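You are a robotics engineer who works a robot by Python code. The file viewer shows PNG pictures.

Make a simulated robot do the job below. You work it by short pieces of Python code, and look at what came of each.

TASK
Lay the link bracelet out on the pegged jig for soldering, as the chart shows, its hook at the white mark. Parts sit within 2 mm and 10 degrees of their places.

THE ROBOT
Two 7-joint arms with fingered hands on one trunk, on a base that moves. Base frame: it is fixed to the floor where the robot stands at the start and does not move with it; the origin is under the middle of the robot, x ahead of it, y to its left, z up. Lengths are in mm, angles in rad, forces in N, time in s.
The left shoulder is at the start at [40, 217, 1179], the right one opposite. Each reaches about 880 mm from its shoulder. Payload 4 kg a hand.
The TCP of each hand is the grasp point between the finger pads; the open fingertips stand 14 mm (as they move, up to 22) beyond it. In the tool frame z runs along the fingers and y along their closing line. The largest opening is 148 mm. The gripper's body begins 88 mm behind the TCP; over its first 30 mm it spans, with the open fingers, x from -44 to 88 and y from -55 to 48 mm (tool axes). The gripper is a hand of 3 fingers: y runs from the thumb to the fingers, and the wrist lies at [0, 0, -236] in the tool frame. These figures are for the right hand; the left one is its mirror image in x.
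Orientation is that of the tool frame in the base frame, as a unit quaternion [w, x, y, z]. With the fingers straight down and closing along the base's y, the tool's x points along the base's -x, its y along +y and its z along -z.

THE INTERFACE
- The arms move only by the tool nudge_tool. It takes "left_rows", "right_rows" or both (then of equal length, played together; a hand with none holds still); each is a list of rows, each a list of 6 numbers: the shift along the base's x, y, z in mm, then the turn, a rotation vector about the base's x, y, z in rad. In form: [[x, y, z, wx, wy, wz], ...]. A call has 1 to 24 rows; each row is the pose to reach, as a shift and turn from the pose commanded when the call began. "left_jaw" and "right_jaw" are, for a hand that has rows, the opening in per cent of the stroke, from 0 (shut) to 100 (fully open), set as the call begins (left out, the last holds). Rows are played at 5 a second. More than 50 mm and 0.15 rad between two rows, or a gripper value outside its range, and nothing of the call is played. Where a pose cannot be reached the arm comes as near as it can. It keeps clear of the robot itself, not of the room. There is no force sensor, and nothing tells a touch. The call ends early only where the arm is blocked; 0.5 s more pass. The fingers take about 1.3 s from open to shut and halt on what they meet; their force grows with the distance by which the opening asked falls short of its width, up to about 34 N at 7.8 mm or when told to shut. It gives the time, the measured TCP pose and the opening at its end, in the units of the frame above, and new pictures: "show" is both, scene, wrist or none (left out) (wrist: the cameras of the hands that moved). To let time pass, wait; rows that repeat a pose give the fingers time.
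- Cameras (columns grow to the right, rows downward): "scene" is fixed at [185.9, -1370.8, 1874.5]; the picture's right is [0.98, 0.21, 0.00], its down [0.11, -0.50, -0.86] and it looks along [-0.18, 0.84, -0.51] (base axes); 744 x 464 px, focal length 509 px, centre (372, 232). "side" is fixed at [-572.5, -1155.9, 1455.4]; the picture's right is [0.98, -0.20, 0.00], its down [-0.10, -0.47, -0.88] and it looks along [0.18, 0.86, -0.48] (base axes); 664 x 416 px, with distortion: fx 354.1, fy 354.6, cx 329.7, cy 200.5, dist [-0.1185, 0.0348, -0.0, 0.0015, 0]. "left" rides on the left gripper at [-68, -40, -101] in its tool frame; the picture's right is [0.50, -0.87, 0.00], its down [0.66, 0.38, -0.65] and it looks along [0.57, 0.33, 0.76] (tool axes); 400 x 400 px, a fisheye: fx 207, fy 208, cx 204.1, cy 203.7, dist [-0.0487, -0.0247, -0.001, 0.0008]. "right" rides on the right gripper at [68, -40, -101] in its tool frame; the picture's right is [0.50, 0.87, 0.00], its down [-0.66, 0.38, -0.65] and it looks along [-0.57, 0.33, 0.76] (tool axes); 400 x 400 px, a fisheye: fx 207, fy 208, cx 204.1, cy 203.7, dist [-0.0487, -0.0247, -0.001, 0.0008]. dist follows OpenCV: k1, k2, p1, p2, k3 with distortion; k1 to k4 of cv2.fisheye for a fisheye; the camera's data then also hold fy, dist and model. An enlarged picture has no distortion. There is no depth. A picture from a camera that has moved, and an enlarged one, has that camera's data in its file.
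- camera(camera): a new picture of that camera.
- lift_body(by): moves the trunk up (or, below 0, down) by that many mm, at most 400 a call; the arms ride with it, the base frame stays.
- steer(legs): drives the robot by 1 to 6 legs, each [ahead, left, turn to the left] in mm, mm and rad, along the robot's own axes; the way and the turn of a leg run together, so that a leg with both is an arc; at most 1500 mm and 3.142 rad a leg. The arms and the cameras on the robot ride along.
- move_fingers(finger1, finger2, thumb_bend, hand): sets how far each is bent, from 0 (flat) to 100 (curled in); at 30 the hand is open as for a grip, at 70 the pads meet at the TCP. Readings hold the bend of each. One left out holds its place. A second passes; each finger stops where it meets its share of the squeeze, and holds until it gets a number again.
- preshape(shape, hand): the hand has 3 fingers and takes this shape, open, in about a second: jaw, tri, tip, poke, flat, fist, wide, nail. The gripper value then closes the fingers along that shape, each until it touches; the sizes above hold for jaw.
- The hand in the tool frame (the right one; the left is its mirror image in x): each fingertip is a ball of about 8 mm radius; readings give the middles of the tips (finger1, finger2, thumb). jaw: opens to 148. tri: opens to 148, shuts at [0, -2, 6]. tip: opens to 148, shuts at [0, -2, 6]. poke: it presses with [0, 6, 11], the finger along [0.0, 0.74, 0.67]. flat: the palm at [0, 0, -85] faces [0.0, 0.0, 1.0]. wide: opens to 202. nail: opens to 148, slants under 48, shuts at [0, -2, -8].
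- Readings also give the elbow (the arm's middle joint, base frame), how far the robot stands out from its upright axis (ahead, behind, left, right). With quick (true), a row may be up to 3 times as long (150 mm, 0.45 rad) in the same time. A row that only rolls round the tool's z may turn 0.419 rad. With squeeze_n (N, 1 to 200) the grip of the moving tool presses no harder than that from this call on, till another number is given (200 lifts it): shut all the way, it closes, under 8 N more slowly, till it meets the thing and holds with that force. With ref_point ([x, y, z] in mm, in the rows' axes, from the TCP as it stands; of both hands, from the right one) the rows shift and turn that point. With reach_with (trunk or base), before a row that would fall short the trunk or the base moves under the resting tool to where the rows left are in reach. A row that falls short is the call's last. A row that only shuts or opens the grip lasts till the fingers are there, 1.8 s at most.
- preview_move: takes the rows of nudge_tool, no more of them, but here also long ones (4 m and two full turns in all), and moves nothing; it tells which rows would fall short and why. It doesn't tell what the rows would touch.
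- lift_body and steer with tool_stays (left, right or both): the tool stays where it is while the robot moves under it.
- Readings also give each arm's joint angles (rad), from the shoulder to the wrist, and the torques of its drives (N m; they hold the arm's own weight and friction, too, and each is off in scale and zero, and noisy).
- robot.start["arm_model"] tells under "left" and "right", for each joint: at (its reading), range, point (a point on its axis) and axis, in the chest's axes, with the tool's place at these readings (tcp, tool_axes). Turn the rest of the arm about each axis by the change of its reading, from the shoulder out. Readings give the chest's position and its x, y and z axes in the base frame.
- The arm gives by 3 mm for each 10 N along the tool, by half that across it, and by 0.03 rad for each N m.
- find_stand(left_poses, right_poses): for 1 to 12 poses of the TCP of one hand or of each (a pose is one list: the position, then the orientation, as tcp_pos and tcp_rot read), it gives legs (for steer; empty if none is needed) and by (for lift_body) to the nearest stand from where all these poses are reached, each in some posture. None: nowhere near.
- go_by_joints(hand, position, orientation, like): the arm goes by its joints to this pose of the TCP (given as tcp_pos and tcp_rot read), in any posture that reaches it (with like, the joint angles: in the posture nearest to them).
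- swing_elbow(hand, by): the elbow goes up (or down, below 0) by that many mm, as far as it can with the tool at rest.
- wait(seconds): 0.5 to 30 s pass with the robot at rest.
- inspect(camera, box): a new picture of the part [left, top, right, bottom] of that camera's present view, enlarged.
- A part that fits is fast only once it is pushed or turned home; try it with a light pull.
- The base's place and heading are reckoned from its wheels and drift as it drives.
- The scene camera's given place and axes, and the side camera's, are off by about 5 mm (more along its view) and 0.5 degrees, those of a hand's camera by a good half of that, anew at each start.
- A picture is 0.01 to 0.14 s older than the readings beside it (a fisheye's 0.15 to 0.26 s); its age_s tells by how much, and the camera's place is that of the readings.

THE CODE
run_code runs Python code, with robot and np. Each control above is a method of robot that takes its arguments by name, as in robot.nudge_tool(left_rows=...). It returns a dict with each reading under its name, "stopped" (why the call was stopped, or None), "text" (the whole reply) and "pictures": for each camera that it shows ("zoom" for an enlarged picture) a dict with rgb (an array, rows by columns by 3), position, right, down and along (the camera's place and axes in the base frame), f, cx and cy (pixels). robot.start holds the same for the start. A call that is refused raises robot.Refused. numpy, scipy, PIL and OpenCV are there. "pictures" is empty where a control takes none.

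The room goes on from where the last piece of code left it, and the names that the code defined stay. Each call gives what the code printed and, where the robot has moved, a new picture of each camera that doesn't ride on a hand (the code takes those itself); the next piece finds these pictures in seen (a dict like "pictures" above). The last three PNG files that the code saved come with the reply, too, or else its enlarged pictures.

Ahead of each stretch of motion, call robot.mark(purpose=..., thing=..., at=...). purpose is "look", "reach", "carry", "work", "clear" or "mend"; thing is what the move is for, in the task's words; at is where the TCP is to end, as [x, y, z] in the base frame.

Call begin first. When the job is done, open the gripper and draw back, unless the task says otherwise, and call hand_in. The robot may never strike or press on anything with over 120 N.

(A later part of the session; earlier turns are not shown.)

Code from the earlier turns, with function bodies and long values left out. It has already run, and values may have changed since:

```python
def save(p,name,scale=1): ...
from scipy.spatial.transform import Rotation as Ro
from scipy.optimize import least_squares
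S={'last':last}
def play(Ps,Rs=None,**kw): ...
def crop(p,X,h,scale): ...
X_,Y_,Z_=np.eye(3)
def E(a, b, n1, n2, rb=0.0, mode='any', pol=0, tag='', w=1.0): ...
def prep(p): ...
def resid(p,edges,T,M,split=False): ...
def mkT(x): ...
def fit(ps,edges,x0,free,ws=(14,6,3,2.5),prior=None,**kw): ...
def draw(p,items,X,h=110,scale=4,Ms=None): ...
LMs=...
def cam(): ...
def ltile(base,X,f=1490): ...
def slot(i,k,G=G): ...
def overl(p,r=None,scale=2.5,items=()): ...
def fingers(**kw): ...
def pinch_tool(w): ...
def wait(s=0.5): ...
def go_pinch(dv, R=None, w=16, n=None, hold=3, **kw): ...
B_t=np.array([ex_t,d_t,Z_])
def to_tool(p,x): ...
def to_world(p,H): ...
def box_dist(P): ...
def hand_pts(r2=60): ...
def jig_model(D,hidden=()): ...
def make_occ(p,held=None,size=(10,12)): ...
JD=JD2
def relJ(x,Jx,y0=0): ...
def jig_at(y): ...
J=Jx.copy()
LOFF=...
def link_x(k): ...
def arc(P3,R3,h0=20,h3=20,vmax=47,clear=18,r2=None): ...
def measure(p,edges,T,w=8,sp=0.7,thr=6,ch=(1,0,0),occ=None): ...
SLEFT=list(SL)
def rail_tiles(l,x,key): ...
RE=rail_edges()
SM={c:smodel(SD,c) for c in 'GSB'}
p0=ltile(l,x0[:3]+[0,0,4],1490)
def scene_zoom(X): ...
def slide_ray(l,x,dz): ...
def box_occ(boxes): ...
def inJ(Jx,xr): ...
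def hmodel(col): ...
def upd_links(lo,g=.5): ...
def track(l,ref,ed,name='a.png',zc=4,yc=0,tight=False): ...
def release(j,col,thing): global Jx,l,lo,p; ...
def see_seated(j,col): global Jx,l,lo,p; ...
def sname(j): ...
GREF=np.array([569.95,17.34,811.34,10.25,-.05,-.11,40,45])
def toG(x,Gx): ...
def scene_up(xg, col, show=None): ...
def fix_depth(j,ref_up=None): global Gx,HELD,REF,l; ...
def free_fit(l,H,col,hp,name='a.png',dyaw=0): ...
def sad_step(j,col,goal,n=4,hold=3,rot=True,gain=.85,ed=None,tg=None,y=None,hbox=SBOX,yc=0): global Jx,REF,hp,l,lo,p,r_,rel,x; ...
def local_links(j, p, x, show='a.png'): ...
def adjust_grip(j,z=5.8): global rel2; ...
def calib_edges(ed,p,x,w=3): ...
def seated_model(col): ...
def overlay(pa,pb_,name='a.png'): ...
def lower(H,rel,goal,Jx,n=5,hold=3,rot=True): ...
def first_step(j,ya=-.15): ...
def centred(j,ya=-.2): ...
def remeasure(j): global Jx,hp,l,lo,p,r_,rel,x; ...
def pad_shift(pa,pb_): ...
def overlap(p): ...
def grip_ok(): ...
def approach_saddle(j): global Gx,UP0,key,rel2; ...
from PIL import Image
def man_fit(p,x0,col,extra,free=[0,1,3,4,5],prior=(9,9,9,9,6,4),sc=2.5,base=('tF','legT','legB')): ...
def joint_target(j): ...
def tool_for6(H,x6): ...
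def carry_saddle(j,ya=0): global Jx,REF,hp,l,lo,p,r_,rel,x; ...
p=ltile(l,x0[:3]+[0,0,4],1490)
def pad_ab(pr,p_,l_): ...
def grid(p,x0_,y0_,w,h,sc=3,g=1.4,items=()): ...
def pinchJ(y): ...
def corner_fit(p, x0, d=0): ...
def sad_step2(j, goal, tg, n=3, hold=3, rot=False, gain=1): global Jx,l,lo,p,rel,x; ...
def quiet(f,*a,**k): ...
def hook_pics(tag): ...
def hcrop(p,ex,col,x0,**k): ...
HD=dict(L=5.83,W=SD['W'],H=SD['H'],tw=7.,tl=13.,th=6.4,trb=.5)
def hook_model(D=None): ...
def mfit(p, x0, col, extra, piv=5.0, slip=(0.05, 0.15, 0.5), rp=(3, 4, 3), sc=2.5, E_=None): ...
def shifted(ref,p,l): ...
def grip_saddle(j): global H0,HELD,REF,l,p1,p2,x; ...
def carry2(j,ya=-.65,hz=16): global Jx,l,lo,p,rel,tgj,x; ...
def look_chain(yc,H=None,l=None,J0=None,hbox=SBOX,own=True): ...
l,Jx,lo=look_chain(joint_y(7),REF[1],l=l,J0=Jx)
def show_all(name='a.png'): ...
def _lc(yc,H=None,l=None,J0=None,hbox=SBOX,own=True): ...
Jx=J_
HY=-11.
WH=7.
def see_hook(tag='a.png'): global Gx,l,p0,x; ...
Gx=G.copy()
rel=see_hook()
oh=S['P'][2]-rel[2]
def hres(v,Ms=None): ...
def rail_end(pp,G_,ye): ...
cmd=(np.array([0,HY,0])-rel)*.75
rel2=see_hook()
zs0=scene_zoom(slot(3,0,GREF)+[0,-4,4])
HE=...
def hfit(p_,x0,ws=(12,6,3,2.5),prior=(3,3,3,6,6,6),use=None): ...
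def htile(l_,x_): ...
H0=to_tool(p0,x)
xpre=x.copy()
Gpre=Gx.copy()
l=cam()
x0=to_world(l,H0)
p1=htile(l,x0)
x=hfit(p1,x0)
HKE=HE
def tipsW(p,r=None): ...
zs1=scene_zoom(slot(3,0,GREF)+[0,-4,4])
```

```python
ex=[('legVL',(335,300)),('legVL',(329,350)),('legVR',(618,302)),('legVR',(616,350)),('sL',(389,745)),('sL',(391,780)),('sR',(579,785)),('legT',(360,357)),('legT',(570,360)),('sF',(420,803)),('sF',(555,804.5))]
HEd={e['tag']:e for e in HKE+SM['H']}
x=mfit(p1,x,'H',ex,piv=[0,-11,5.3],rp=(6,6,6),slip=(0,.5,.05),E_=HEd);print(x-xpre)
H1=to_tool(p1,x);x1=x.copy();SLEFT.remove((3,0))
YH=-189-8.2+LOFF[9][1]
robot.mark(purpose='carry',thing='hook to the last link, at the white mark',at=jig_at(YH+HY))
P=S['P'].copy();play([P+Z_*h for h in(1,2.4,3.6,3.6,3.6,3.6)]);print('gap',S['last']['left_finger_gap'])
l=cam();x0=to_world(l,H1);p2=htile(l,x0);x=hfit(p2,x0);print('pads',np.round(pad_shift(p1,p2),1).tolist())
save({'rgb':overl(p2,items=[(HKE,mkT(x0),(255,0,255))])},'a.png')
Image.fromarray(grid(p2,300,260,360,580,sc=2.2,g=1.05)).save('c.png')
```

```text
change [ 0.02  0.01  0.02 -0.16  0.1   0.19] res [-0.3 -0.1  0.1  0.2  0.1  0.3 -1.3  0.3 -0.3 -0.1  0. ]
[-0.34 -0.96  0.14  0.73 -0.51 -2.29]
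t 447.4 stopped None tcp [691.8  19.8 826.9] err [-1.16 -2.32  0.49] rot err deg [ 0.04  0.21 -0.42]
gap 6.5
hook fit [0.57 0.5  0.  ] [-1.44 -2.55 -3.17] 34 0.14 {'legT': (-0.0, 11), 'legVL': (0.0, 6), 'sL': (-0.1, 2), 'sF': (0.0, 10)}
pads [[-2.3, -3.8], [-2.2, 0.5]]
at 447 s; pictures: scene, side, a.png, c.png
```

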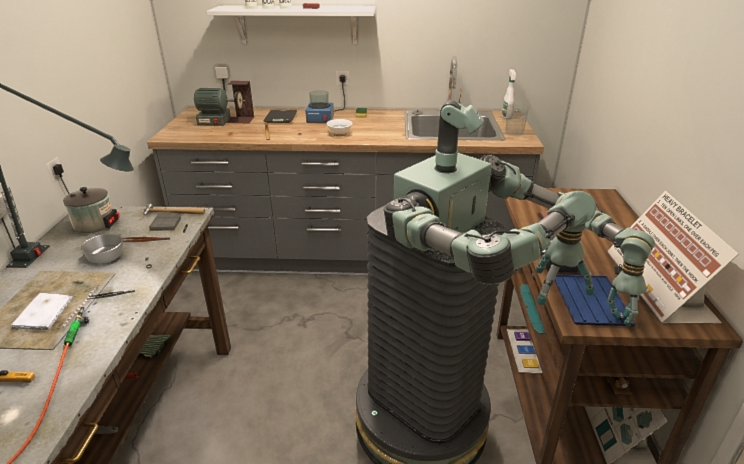

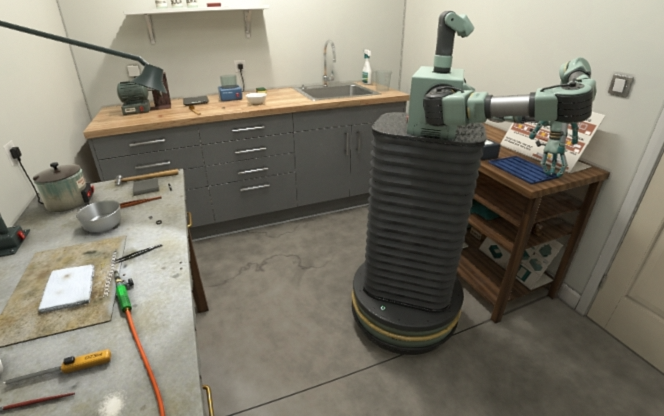

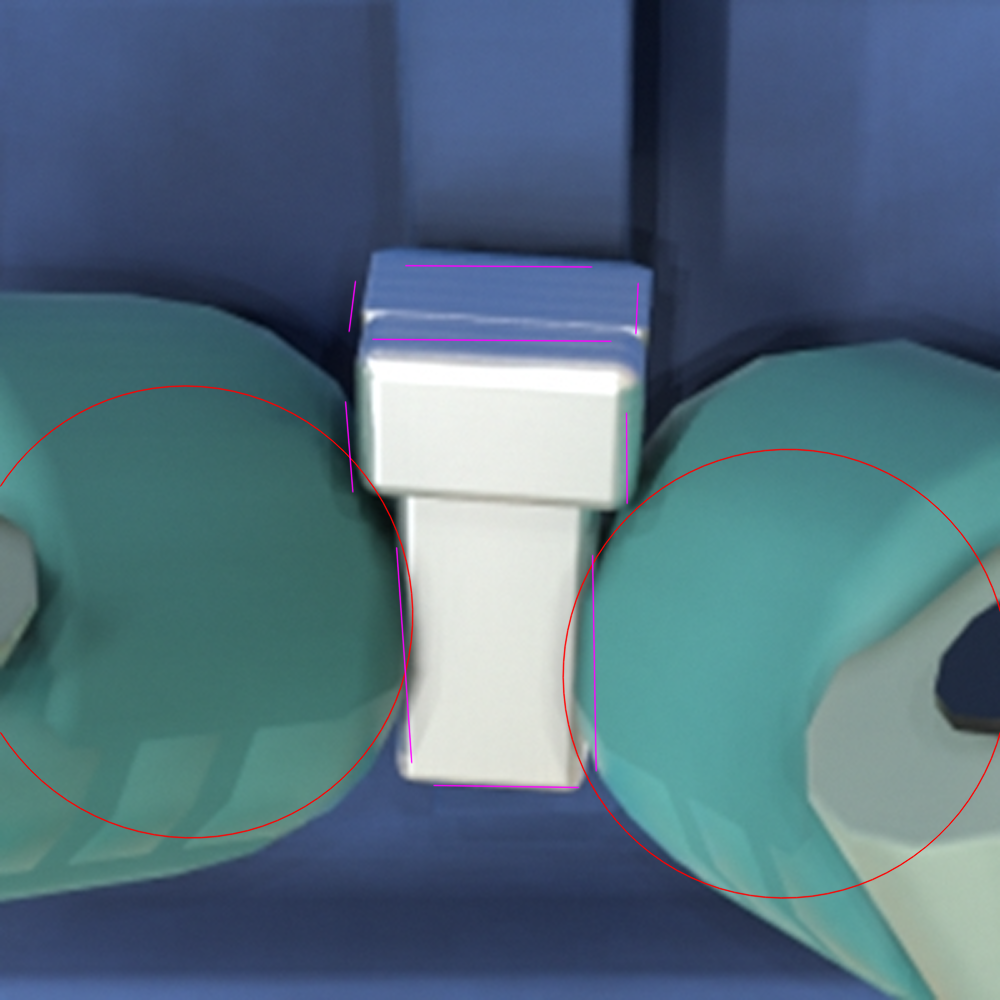

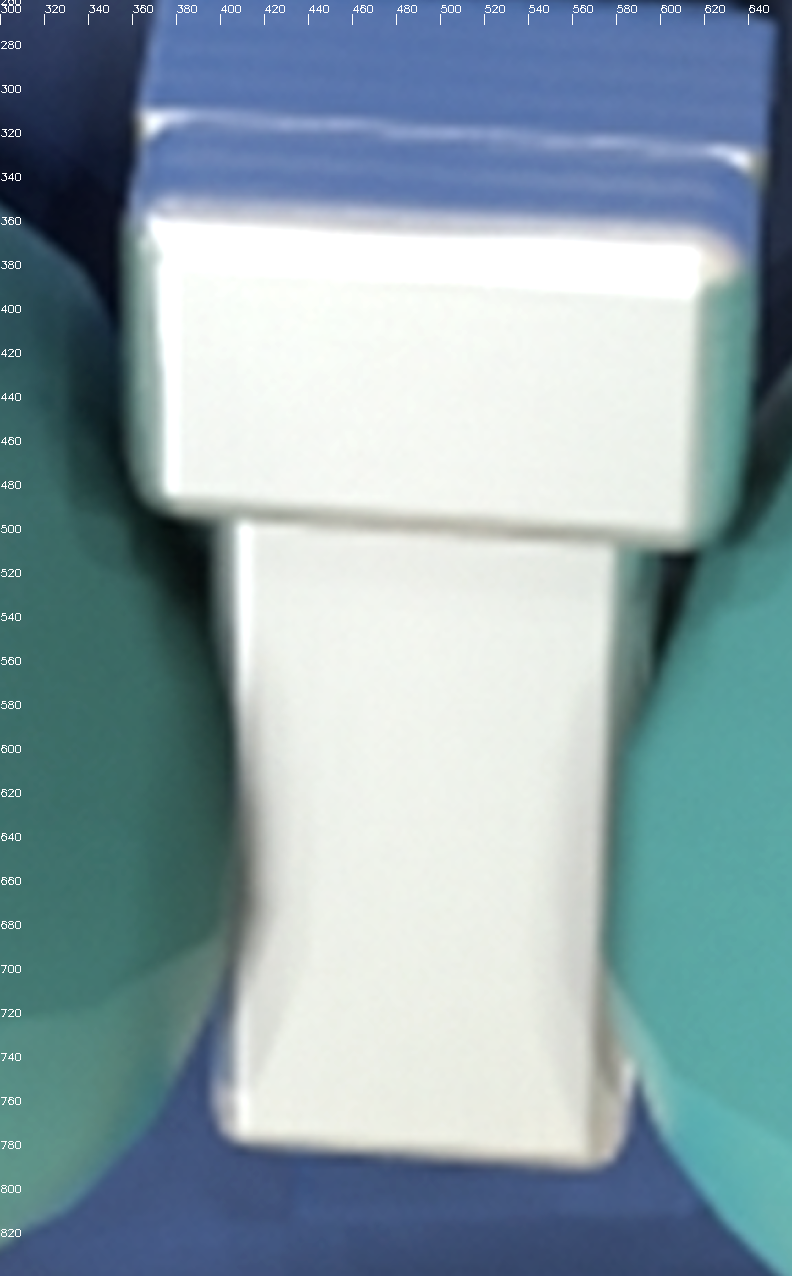

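```python
ex=[('legVL',(370,265)),('legVL',(362,305)),('legVR',(652,278)),('legVR',(648,320)),('sL',(396,735)),('sL',(395,760)),('legT',(400,313)),('legT',(600,326)),('sF',(420,779.5)),('sF',(560,789))]
x2=mfit(p2,x0,'H',ex,piv=[0,-11,5.3],rp=(8,8,8),slip=(0,.3,.3),E_=HEd);print(x2[3:]-Gx[3:6]);H2=to_tool(p2,x2)
wait(1.5);print('gap',S['last']['left_finger_gap'])
l=cam();x0=to_world(l,H2);p3=htile(l,x0);x=hfit(p3,x0,ws=(6,3,2.5));print('pads',np.round(pad_shift(p2,p3),1).tolist())
save({'rgb':overl(p3,items=[(HKE,mkT(x0),(255,0,255))])},'a.png')
zs2=scene_zoom(slot(3,0,GREF)+[0,-4,4]);Image.fromarray(crop(zs2,slot(3,0,GREF)+[0,-6,4],70,7)).save('b.png')
```

```text
change [-0.34  0.21 -0.09 -2.9  -3.52 -1.68] res [ 0.1 -0.1  0.1  0.  -0.2  0.2 -0.   0.  -0.1  0.1]
[-2.23 -3.88 -3.98]
t 448.9 bend [67.0, 56.0, 68.0] tips [[-12.6, 6.2, 6.5], [-0.1, -11.3, 5.6]] dist 21.52 [691.8, 19.7, 826.9]
gap 6.5
hook fit [0.13 0.01 0.  ] [ 1.73 -0.04 -1.58] 34 0.15 {'legT': (-0.0, 11), 'legVL': (0.0, 6), 'sL': (-0.1, 2), 'sF': (0.0, 10)}
pads [[0.5, -0.5], [-0.3, -0.2]]
at 449 s; pictures: scene, side, a.png, b.png
```

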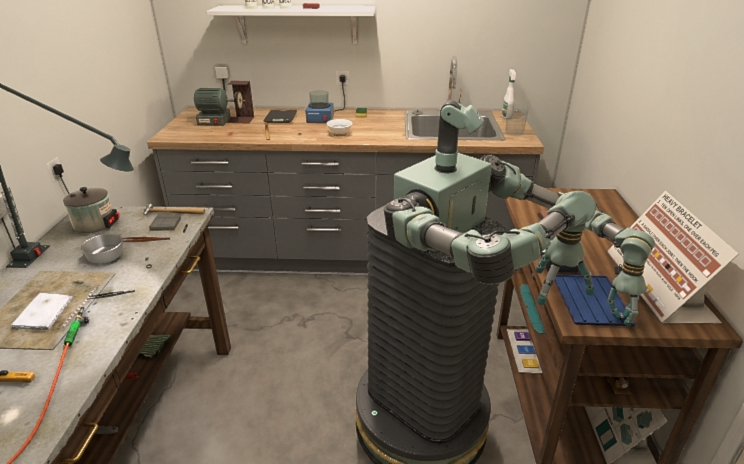

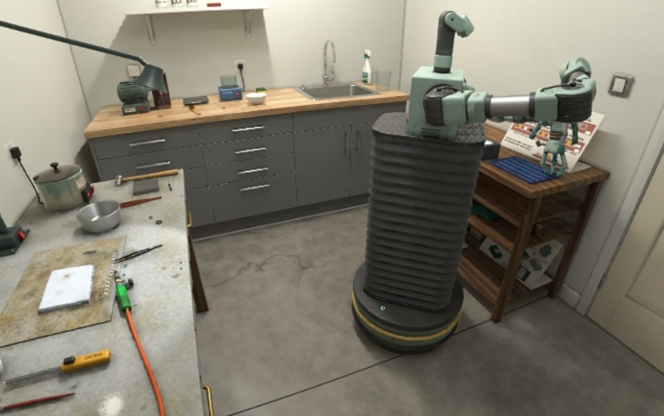

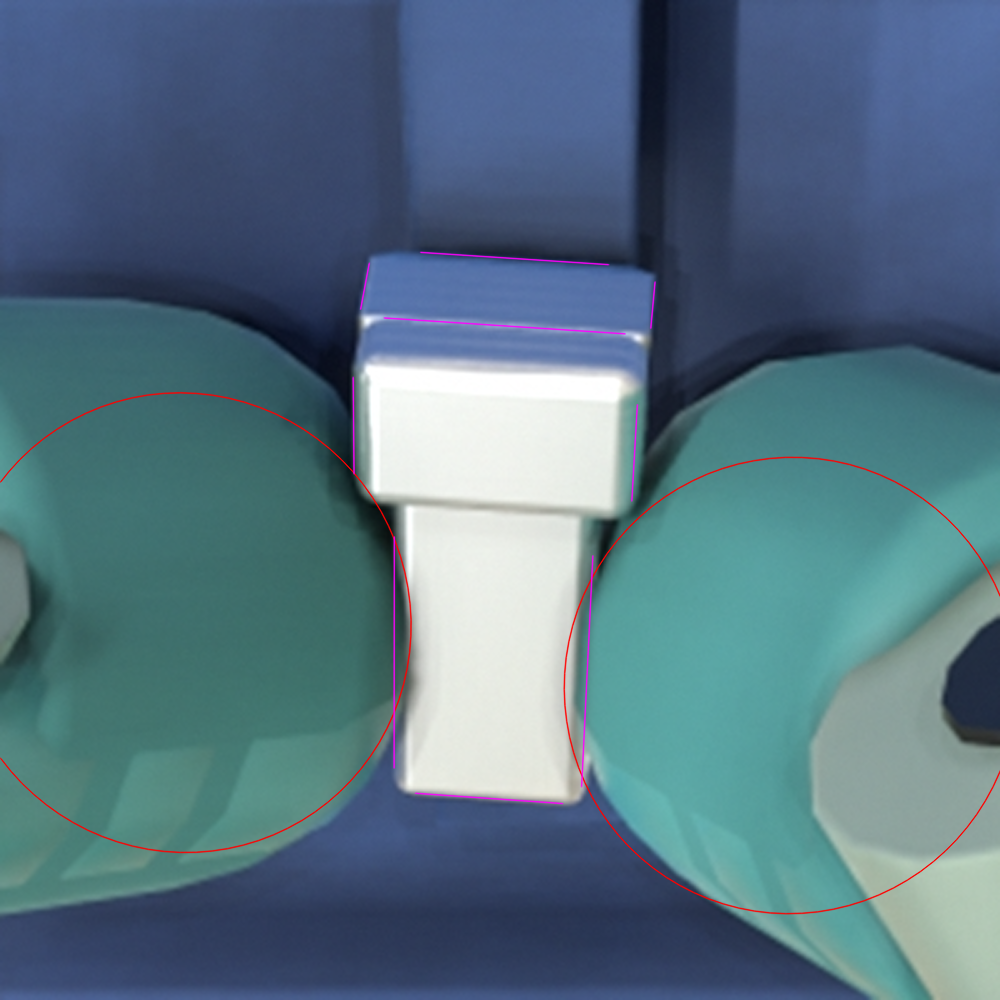

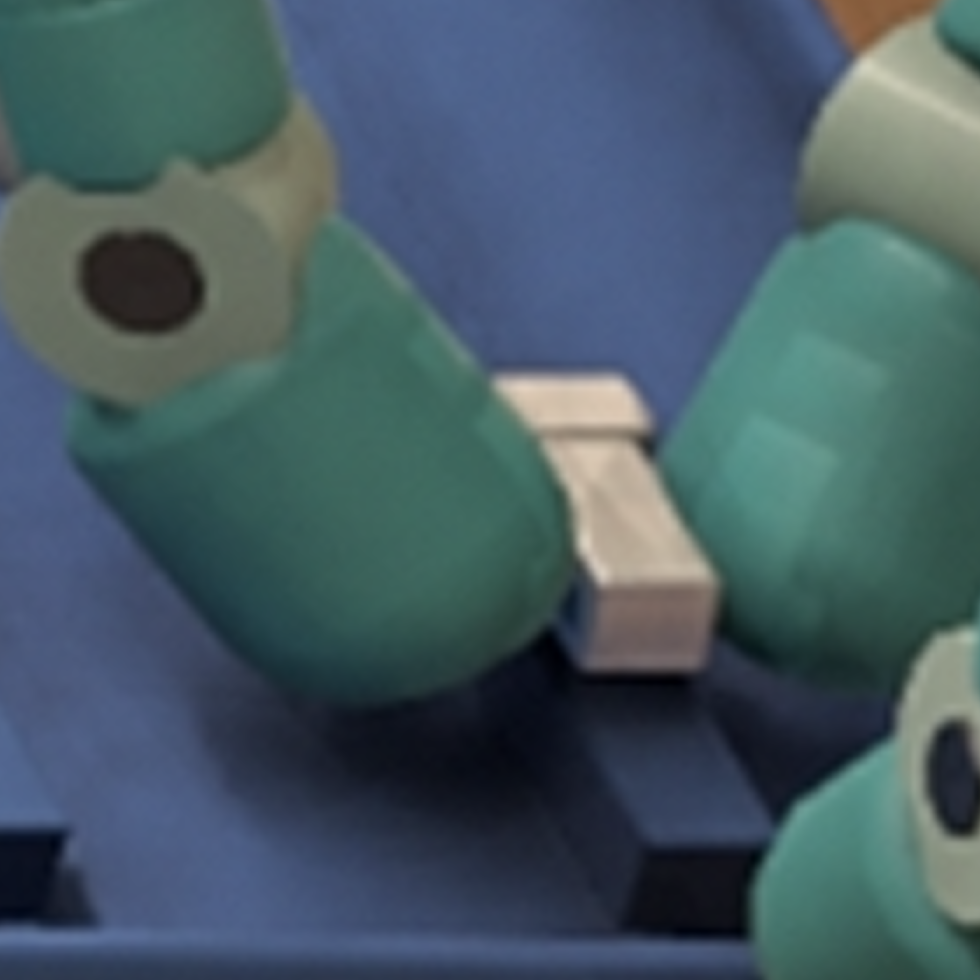

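```python
REe=RE+[dict(E([117,-27.45,0],[123,-27.45,0],Z_,-Y_,0,'any',0,'end'),sp=.4,thr=2)]
def tray_rails(l_,G0,H=None):
    occ0=make_occ(l_);occ=occ0 if H is None else (lambda c,Q,o2=box_occ([(to_world(l_,H),[-5.2,-16.5,0],[5.2,3.3,7.3])]):occ0(c,Q)|o2(c,Q))
    TR=rail_tiles(l_,G0,(3,0));x_=G0[:6].copy()
    for w,free in((12,[0,1,2]),(6,[0,1,2,3]),(3.5,[0,1,2,3,4,5]),(2.5,[0,1,2,3,4,5])):
        Mr=[measure(q,REe,mkT(x_),w,occ=occ,thr=4) for q in TR]
        def f(v):
            y=x_.copy();y[free]=v;return np.concatenate([resid(q,REe,mkT(y),M) for q,M in zip(TR,Mr)]+[(y-G0[:6])/[3,3,1.5,.1,.1,.1]])
        s=least_squares(f,x_[free],loss='soft_l1' if w>5 else 'cauchy',f_scale=max(.5,w/6));x_[free]=s.x
    print('tray',x_,len(s.fun),np.median(np.abs(s.fun)),'end pts',[len(M[len(REe)-1][0]) for M in Mr if len(REe)-1 in M]);return np.r_[x_,40,45]
Gn=tray_rails(l,Gpre,H2)
hy=HD['L']/2;ye=-hy-HD['tl']
SEH=[dict(E([-1,hy,HD['H']],[4,hy,HD['H']],Z_,Y_,.8,'any',1,'bN'),sp=.4),dict(E([-2.6,ye,HD['th']],[2.6,ye,HD['th']],Z_,-Y_,.5,'any',1,'sF'),sp=.4),dict(E([3.5,-12,HD['th']],[3.5,-5,HD['th']],Z_,X_,.5,'any',1,'sR'),sp=.5)]
def scene_off(z_,xg):
    k=z_['f']/4074.6;z2=dict(z_);z2['cx']=z_['cx']+11*k;z2['cy']=z_['cy']+6.2*k;prep(z2);z2['teal'][:]=False;T=mkT(xg);M=measure(z2,SEH,T,4,thr=2)
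    return {SEH[i]['tag']:(round(float(np.median(v)),2),len(v)) for i,v in resid(z2,SEH,T,M,True).items()},z2
r0_,z0_=scene_off(zs0,np.r_[slot(3,0,GREF),GREF[3:6]]);print('before',r0_)
xw=to_world(l,H2)
for d in(-.5,0,.5):
    xg=toG(slide_ray(l,xw,d),Gn);r1_,z1_=scene_off(zs2,xg);print(d,r1_,xg[:3]-slot(3,0,GREF))
xg=toG(xw,Gn)
Image.fromarray(np.hstack([draw(z0_,[(SEH,mkT(np.r_[slot(3,0,GREF),GREF[3:6]]),(255,0,0))],slot(3,0,GREF)+[0,-6,4],35,10),draw(z1_,[(SEH,mkT(xg),(255,0,0))],slot(3,0,GREF)+[0,-6,4],35,10)])).save('a.png')
```

```text
tray [569.91  14.87 811.1   10.26   0.02  -0.22] 228 0.13014214541637448 end pts []
before {'bN': (0.18, 12), 'sF': (0.23, 13), 'sR': (0.15, 14)}
-0.5 {'bN': (0.49, 12), 'sF': (-0.03, 13), 'sR': (0.55, 14)} [-0.28 -0.82  1.76]
0 {'bN': (-1.13, 12), 'sF': (1.61, 13), 'sR': (-0.15, 14)} [-0.34 -0.43  2.26]
0.5 {'bN': (-2.72, 12), 'sF': (3.05, 13), 'sR': (-0.91, 14)} [-0.4  -0.03  2.76]
at 449 s; pictures: a.png
```

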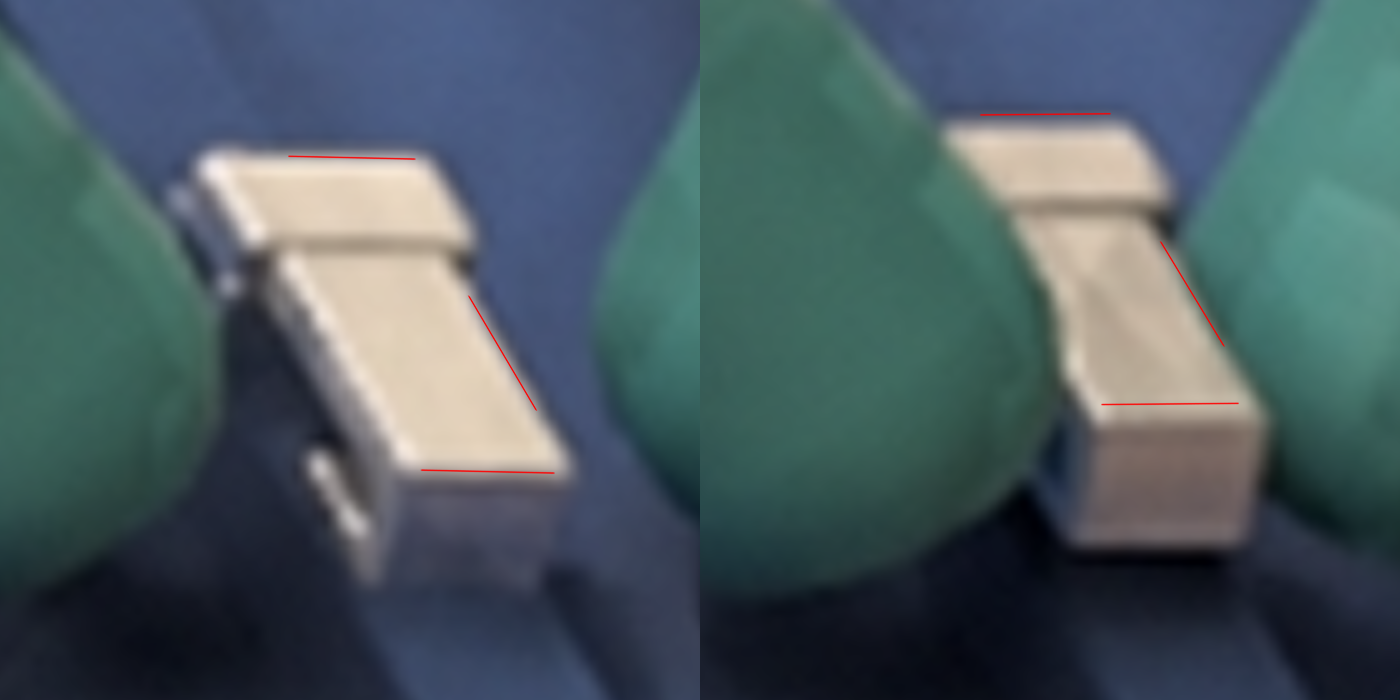

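```python
ye_=rail_end(p3,Gn,-27.45);print(ye_)
Gn2=Gn.copy();Gn2[:3]+=mkT(Gn[:6])[0][:,1]*(ye_+27.45)
for d in(-.5,-.25,0,.25):
    xg=toG(slide_ray(l,xw,d),Gn2);r1_,z1_=scene_off(zs2,xg);print(d,r1_,xg[:3]-slot(3,0,GREF))
q=grid(p3,380,760,280,120,sc=4,g=2.5,items=[([REe[-1]],mkT(Gn2[:6]),(255,0,0))]);Image.fromarray(np.vstack([q,grid(p3,380,760,280,120,sc=4,g=2.5)])).save('a.png')
```

```text
-26.789160803109976
-0.5 {'bN': (1.55, 12), 'sF': (-1.09, 13), 'sR': (0.55, 14)} [-0.16 -1.47  1.76]
-0.25 {'bN': (0.74, 12), 'sF': (-0.28, 13), 'sR': (0.14, 14)} [-0.19 -1.27  2.01]
0 {'bN': (-0.07, 12), 'sF': (0.55, 13), 'sR': (-0.23, 14)} [-0.22 -1.08  2.26]
0.25 {'bN': (-0.88, 12), 'sF': (1.37, 13), 'sR': (-0.59, 14)} [-0.25 -0.88  2.51]
at 449 s; pictures: a.png
```

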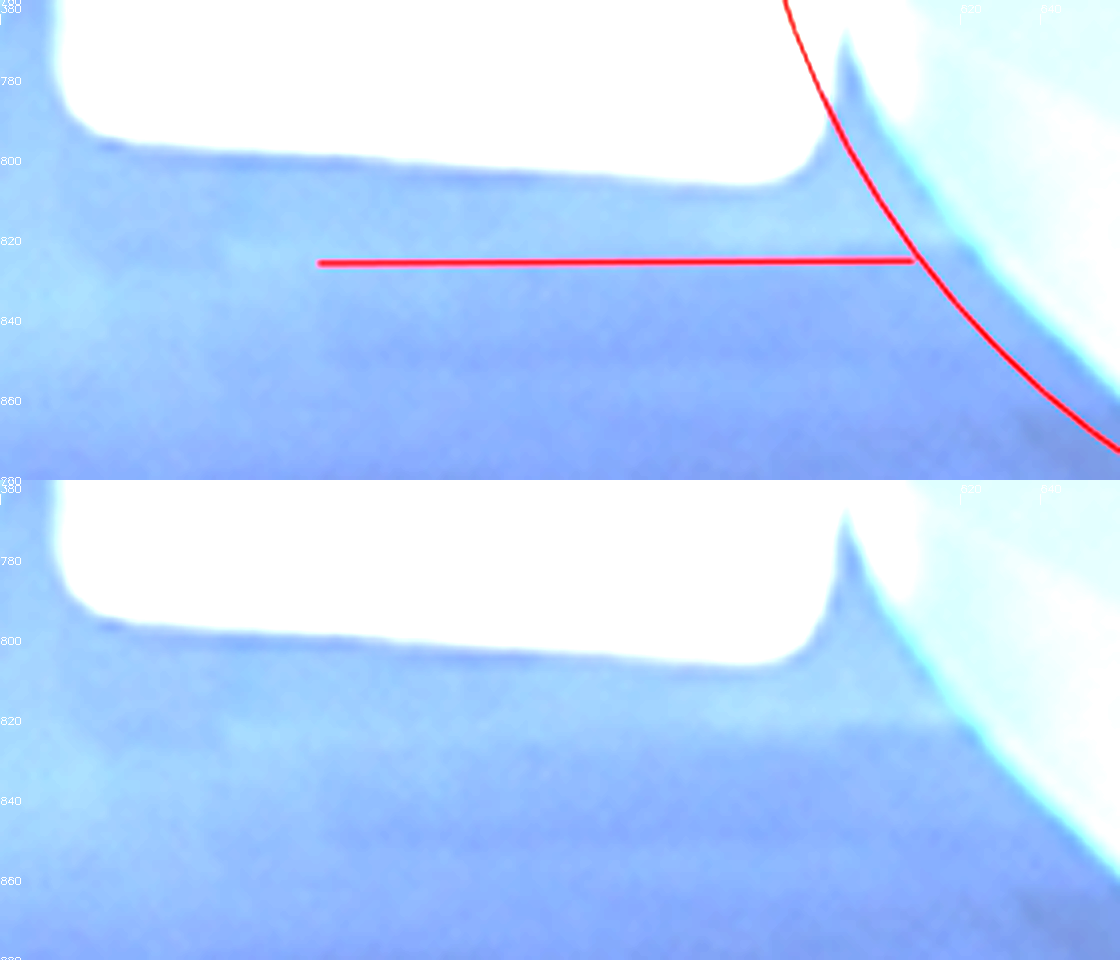

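```python
x=slide_ray(l,xw,-.09);HELD=to_tool(l,x);REF=(p3,HELD,5.4);HBOX=([-5.9,-17,-.5],[5.9,4,7.5])
YH=-189-8.2;tgH=np.array([LOFF[9][0],LOFF[9][1],0,LOFF[9][2],-3.9,-1.3])
R,t=mkT(np.r_[J[:4],0,0])
def hook_tool(z): return tool_for6(HELD,np.r_[t+R@np.array([tgH[0],YH+tgH[1],z]),J[3]+tgH[3],tgH[4],tgH[5]])
Pt,Rt_=hook_tool(2);pts,rad=hand_pts(34);print('clear',np.round(box_dist(Pt+pts@Rt_.T)-rad,1),S['joff'])
assert (box_dist(Pt+pts@Rt_.T)-rad).min()>9
Pt,Rt_=hook_tool(13);Ps,Rs=arc(Pt+S['joff'],Rt_,h0=70,h3=70)
print(robot.preview_move(left_rows=[[float(v) for v in np.r_[P_-S['P'],Ro.from_matrix(R_@S['R'].T).as_rotvec()]] for P_,R_ in zip(Ps,Rs)])['text'][:300])
play(Ps+Ps[-1:]*4,Rs+Rs[-1:]*4)
def hook_look(J0=None,name='a.png'):
    global l,Jx,lo,x,p,rel
    l,Jx,lo=look_chain(YH,REF[1],J0=J0,hbox=HBOX);x=to_world(l,REF[1]);p=htile(l,x);rel=relJ(x,Jx,YH)-tgH
    print('REL',rel,'pads',np.round(pad_shift(REF[0],p),1).tolist(),'gap',S['last']['left_finger_gap'],'pinch',(l['tcp']+l['Rt']@pinch_tool(WH)-Jx[:3])@mkT(Jx)[0]-[0,YH,0])
    save({'rgb':overl(p,items=[(LMs,mkT(inJ(Jx,link_x(k))),(0,255,255)) for k in(8,9)]+[(HKE,mkT(x),(255,0,255))])},name)
S['ymax']=110;hook_look()
pw=ltile(l,inJ(Jx,[0,-205,8,0,0,0])[:3],480);save({'rgb':overl(pw,items=[(LMs,mkT(inJ(Jx,link_x(k))),(0,255,255)) for k in range(5,10)]+[(jig_model(JD,range(10)),mkT(Jx),(255,255,0))])},'b.png')
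```

```text
clear [ 64.4  73.1  86.9  96.5  22.7  16.6  13.   60.2  69.1  79.8 105.7 104.8  74.5 153.2  63.9] [ 1.7  -0.83 -1.07]
arc len 534 rows 16 step 43 up 70 170 part clear 37 top 938
every row is in reach
left fingertips at the last pose, as now bent (base frame): [[546.0, 464.0, 847.0], [568.0, 427.0, 854.0], [568.0, 467.0, 847.0]]
t 453.0 stopped None tcp [559.6 460.2 853.7] err [-2.   -2.16  0.51] rot err deg [ 0.41  0.23 -0.28]
starts [(480, -1.38), (480, -1.37), (428, 0.62)]
L5 [ 0.09 -0.07  0.94] n57  L6 [-0.23  0.55  0.12] n57  L7 [-0.16  0.24  0.99] n57  L8 [ 0.09  0.33 -1.41] n58  L9 [-0.35  0.42 -0.01] n87
chain [515.51 669.01 828.04  11.78  -0.01  -0.07] 480 0.22
REL [-1.27 -0.16 13.31 -0.33  0.22  0.24] pads [[0.5, -0.7], [-0.6, 0.3]] gap 6.4 pinch [-0.85 -9.46 19.28]
at 453 s; pictures: scene, side, a.png, b.png
```

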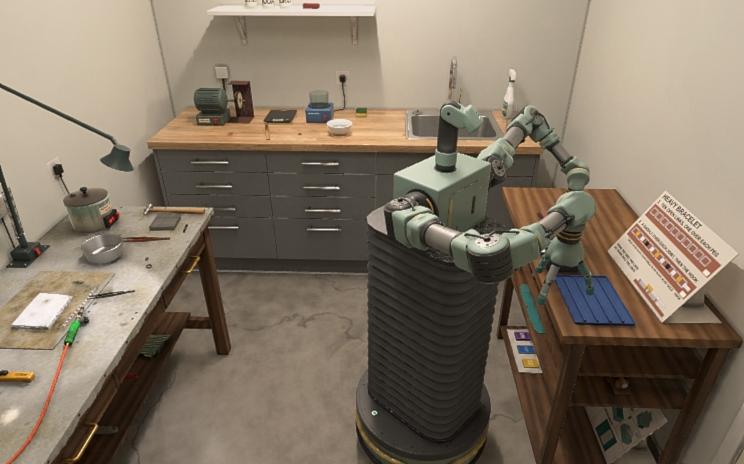

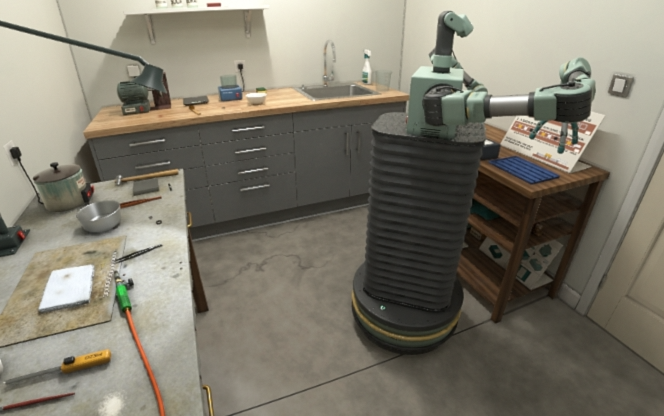

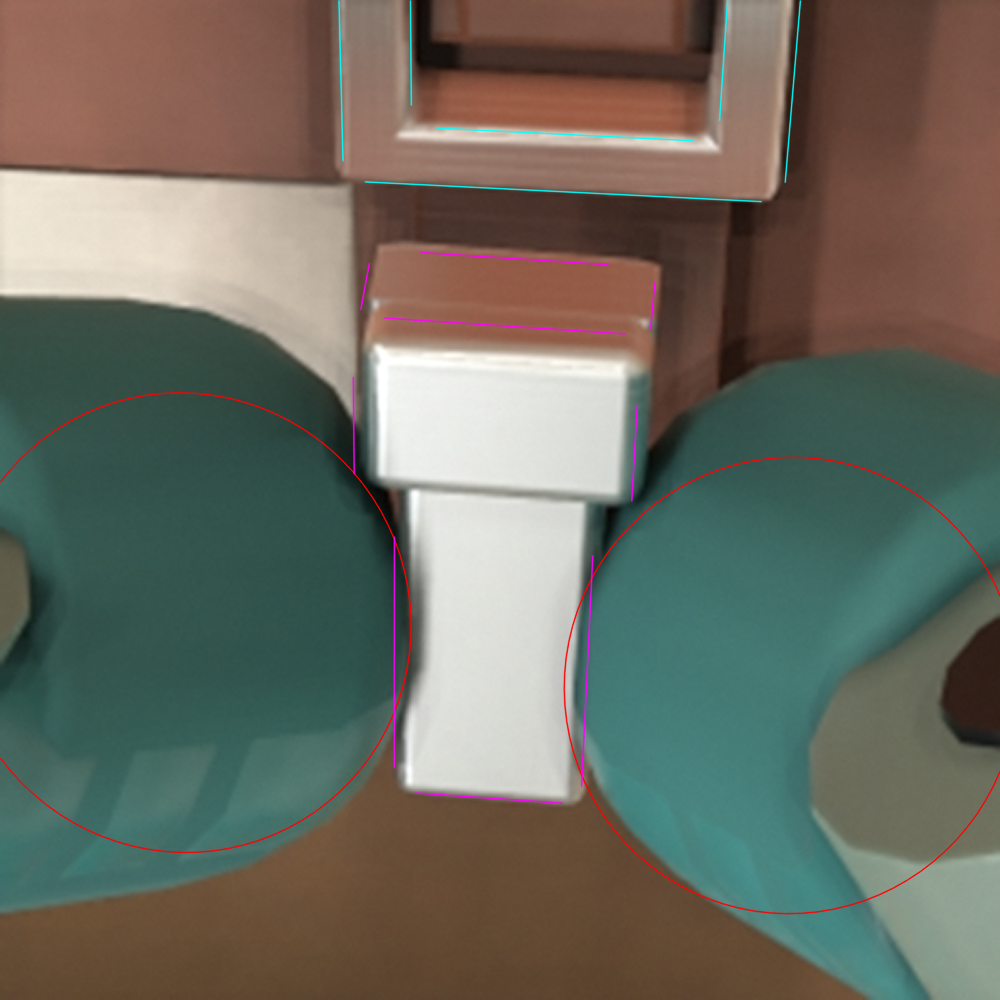

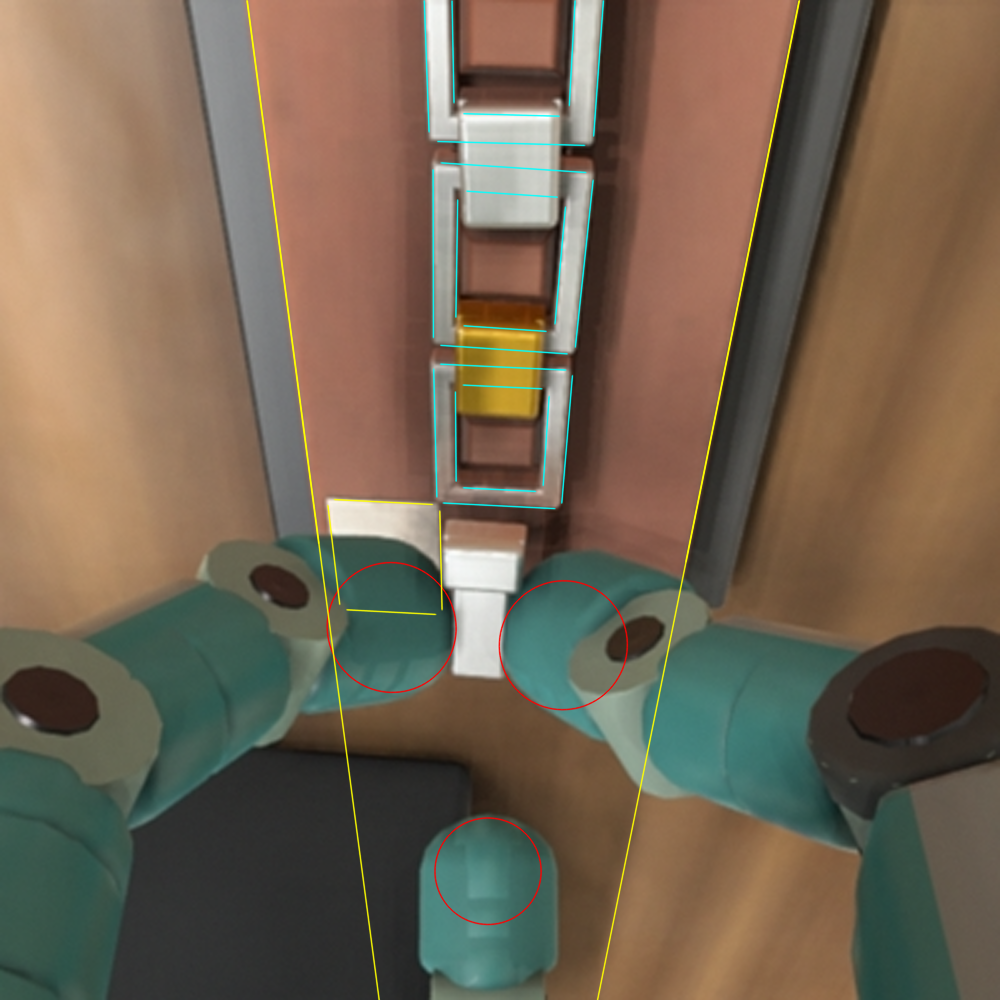

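```python
def hgrid(name='c.png'):
    Image.fromarray(np.hstack([grid(p,340,220,340,300,sc=2.4,g=1.15),grid(p,370,720,240,100,sc=2.4,g=1.05).repeat(1,0)[:240].tolist() and np.pad(grid(p,370,700,240,130,sc=2.4,g=1.05),((0,720-312),(0,0),(0,0)))])).save(name)
hgrid()
```

```text
at 453 s; pictures: c.png
```

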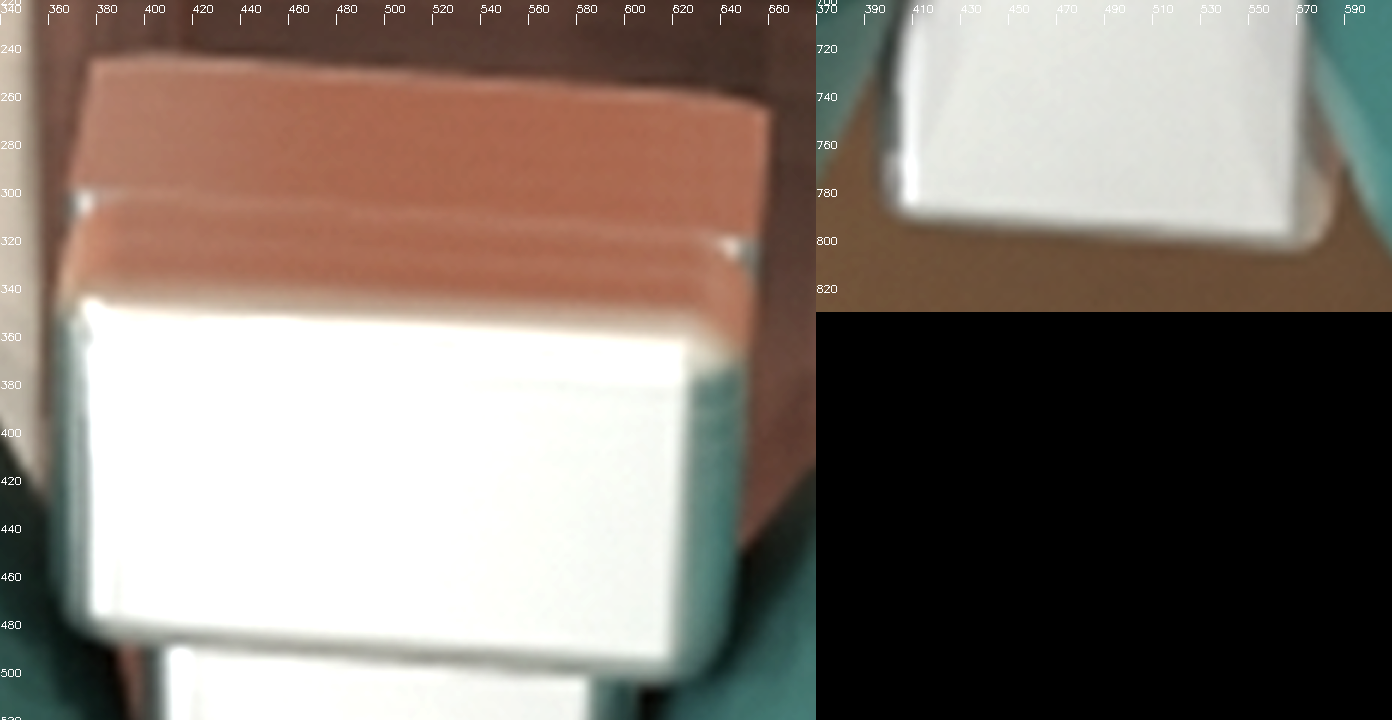

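```python
ex=[('legVL',(376,252)),('legVL',(369,295)),('legVR',(660,272)),('legVR',(655,315)),('legT',(410,301)),('legT',(600,316)),('tF',(400,487)),('tF',(620,504)),('sL',(397,745)),('sL',(396,770)),('sF',(420,793)),('sF',(560,803))]
x0=x.copy();x=mfit(p,x0,'H',ex,piv=[0,-11,5.3],rp=(6,8,6),slip=(0,.1,.25),E_=HEd);print(relJ(x,Jx,YH))
save({'rgb':overl(p,items=[(HKE+[HEd['tF']],mkT(x),(255,0,255))])},'a.png')
# the last link's end wall, measured in this close-up
def wall9():
    e9=[dict(e,sp=.5) for e in LMs if e['tag'] in('iF','oF','oL','oR','iL','iR')];p9=ltile(l,inJ(Jx,[0,-193,4,0,0,0])[:3],1490)
    xk,inf=fit(p9,e9,inJ(Jx,link_x(9)),[0,1,3],ws=(5,2.5),occ=S['occ'],thr=3,prior=[.5,.5,1,2,1,1]);r_=relJ(xk,Jx,-189)
    print('link 9',r_[[0,1,3]],inf['n'],{e9[i]['tag']:(round(float(np.median(r)),1),len(r)) for i,r in resid(p9,e9,mkT(xk),inf['M'][0],True).items()});save({'rgb':overl(p9,items=[(LMs,mkT(xk),(0,255,255))])},'b.png');return r_
r9=wall9()
```

```text
change [ 0.1   0.01 -0.22 -0.09 -3.77 -0.43] res [-0.4  0.6 -0.  -0.2  0.2 -0.4  0.3 -0.1 -0.2  0.1 -0.1  0.1]
[-1.27 -0.16 12.4  -0.49 -7.45 -1.5 ]
link 9 [-0.19  0.49  0.16] 117 {'oL': (-0.3, 34), 'oF': (0.3, 28), 'oR': (-1.9, 34), 'iF': (0.9, 18)}
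at 453 s; pictures: a.png, b.png
```

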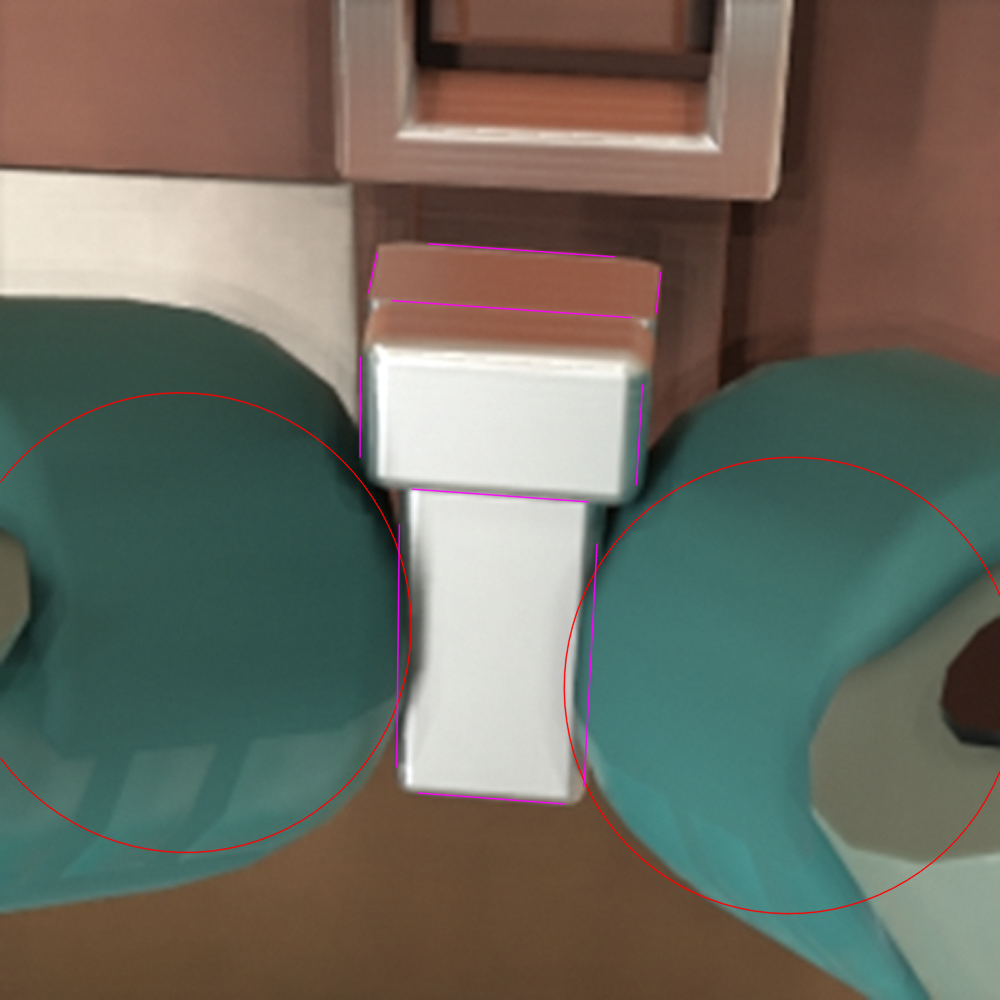

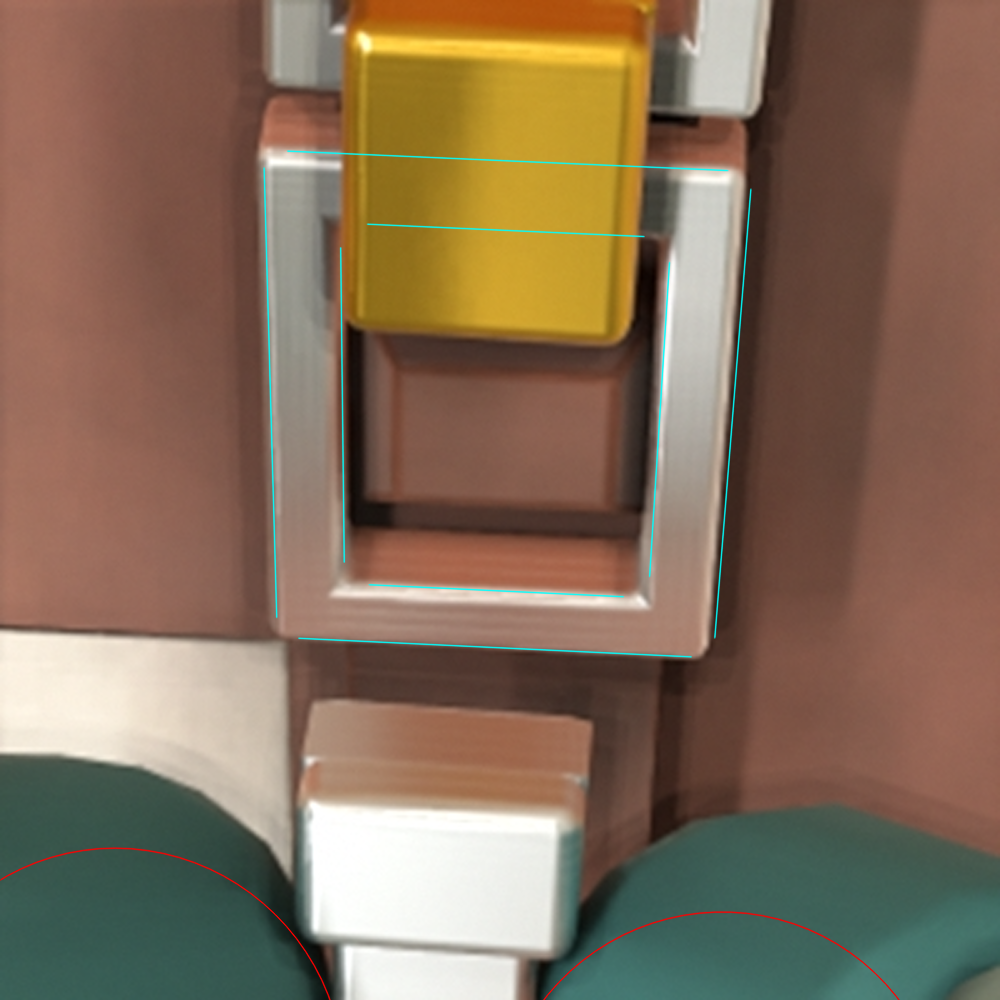

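```python
LOFF[9]=(-.28,.46,.1);REF=(p,to_tool(p,x),5.5);tgH=np.array([-.28,.42,0,0,-7.45,-1.5]);rel=relJ(x,Jx,YH)-tgH;print(rel)
def hook_step(goal,n=7,hold=2,gain=.85,rot=True):
    g=np.array(goal,float);g[:2]=rel[:2]+(g[:2]-rel[:2])*gain
    lower(REF[1],rel,g,Jx,n=n,hold=hold,rot=rot);hook_look(J0=Jx);print('arm err',rel[:3]-g)
hook_step([0,0,5.9]);hgrid()
```

```text
[-0.99 -0.58 12.4  -0.49  0.   -0.  ]
t 454.9 stopped None tcp [559.7 462.2 847.4] err [-2.76 -0.86  0.71] rot err deg [ 0.31  0.31 -0.37]
starts [(423, 0.27), (393, -2.4), (423, 0.31)]
L5 [ 0.09 -0.01  0.97] n57  L6 [-0.22  0.61  0.13] n57  L7 [-0.2   0.35  0.92] n56  L8 [ 0.12  0.37 -1.39] n57  L9 [-0.38  0.56  0.08] n54
chain [515.6  669.31 827.96  11.78  -0.02  -0.18] 423 0.24
REL [0.48 0.58 5.45 0.04 0.08 0.1 ] pads [[3.0, 0.2], [0.2, 0.4]] gap 6.4 pinch [ 0.71 -8.31 12.31]
arm err [ 0.62  0.66 -0.45]
at 455 s; pictures: scene, side, a.png, c.png
```

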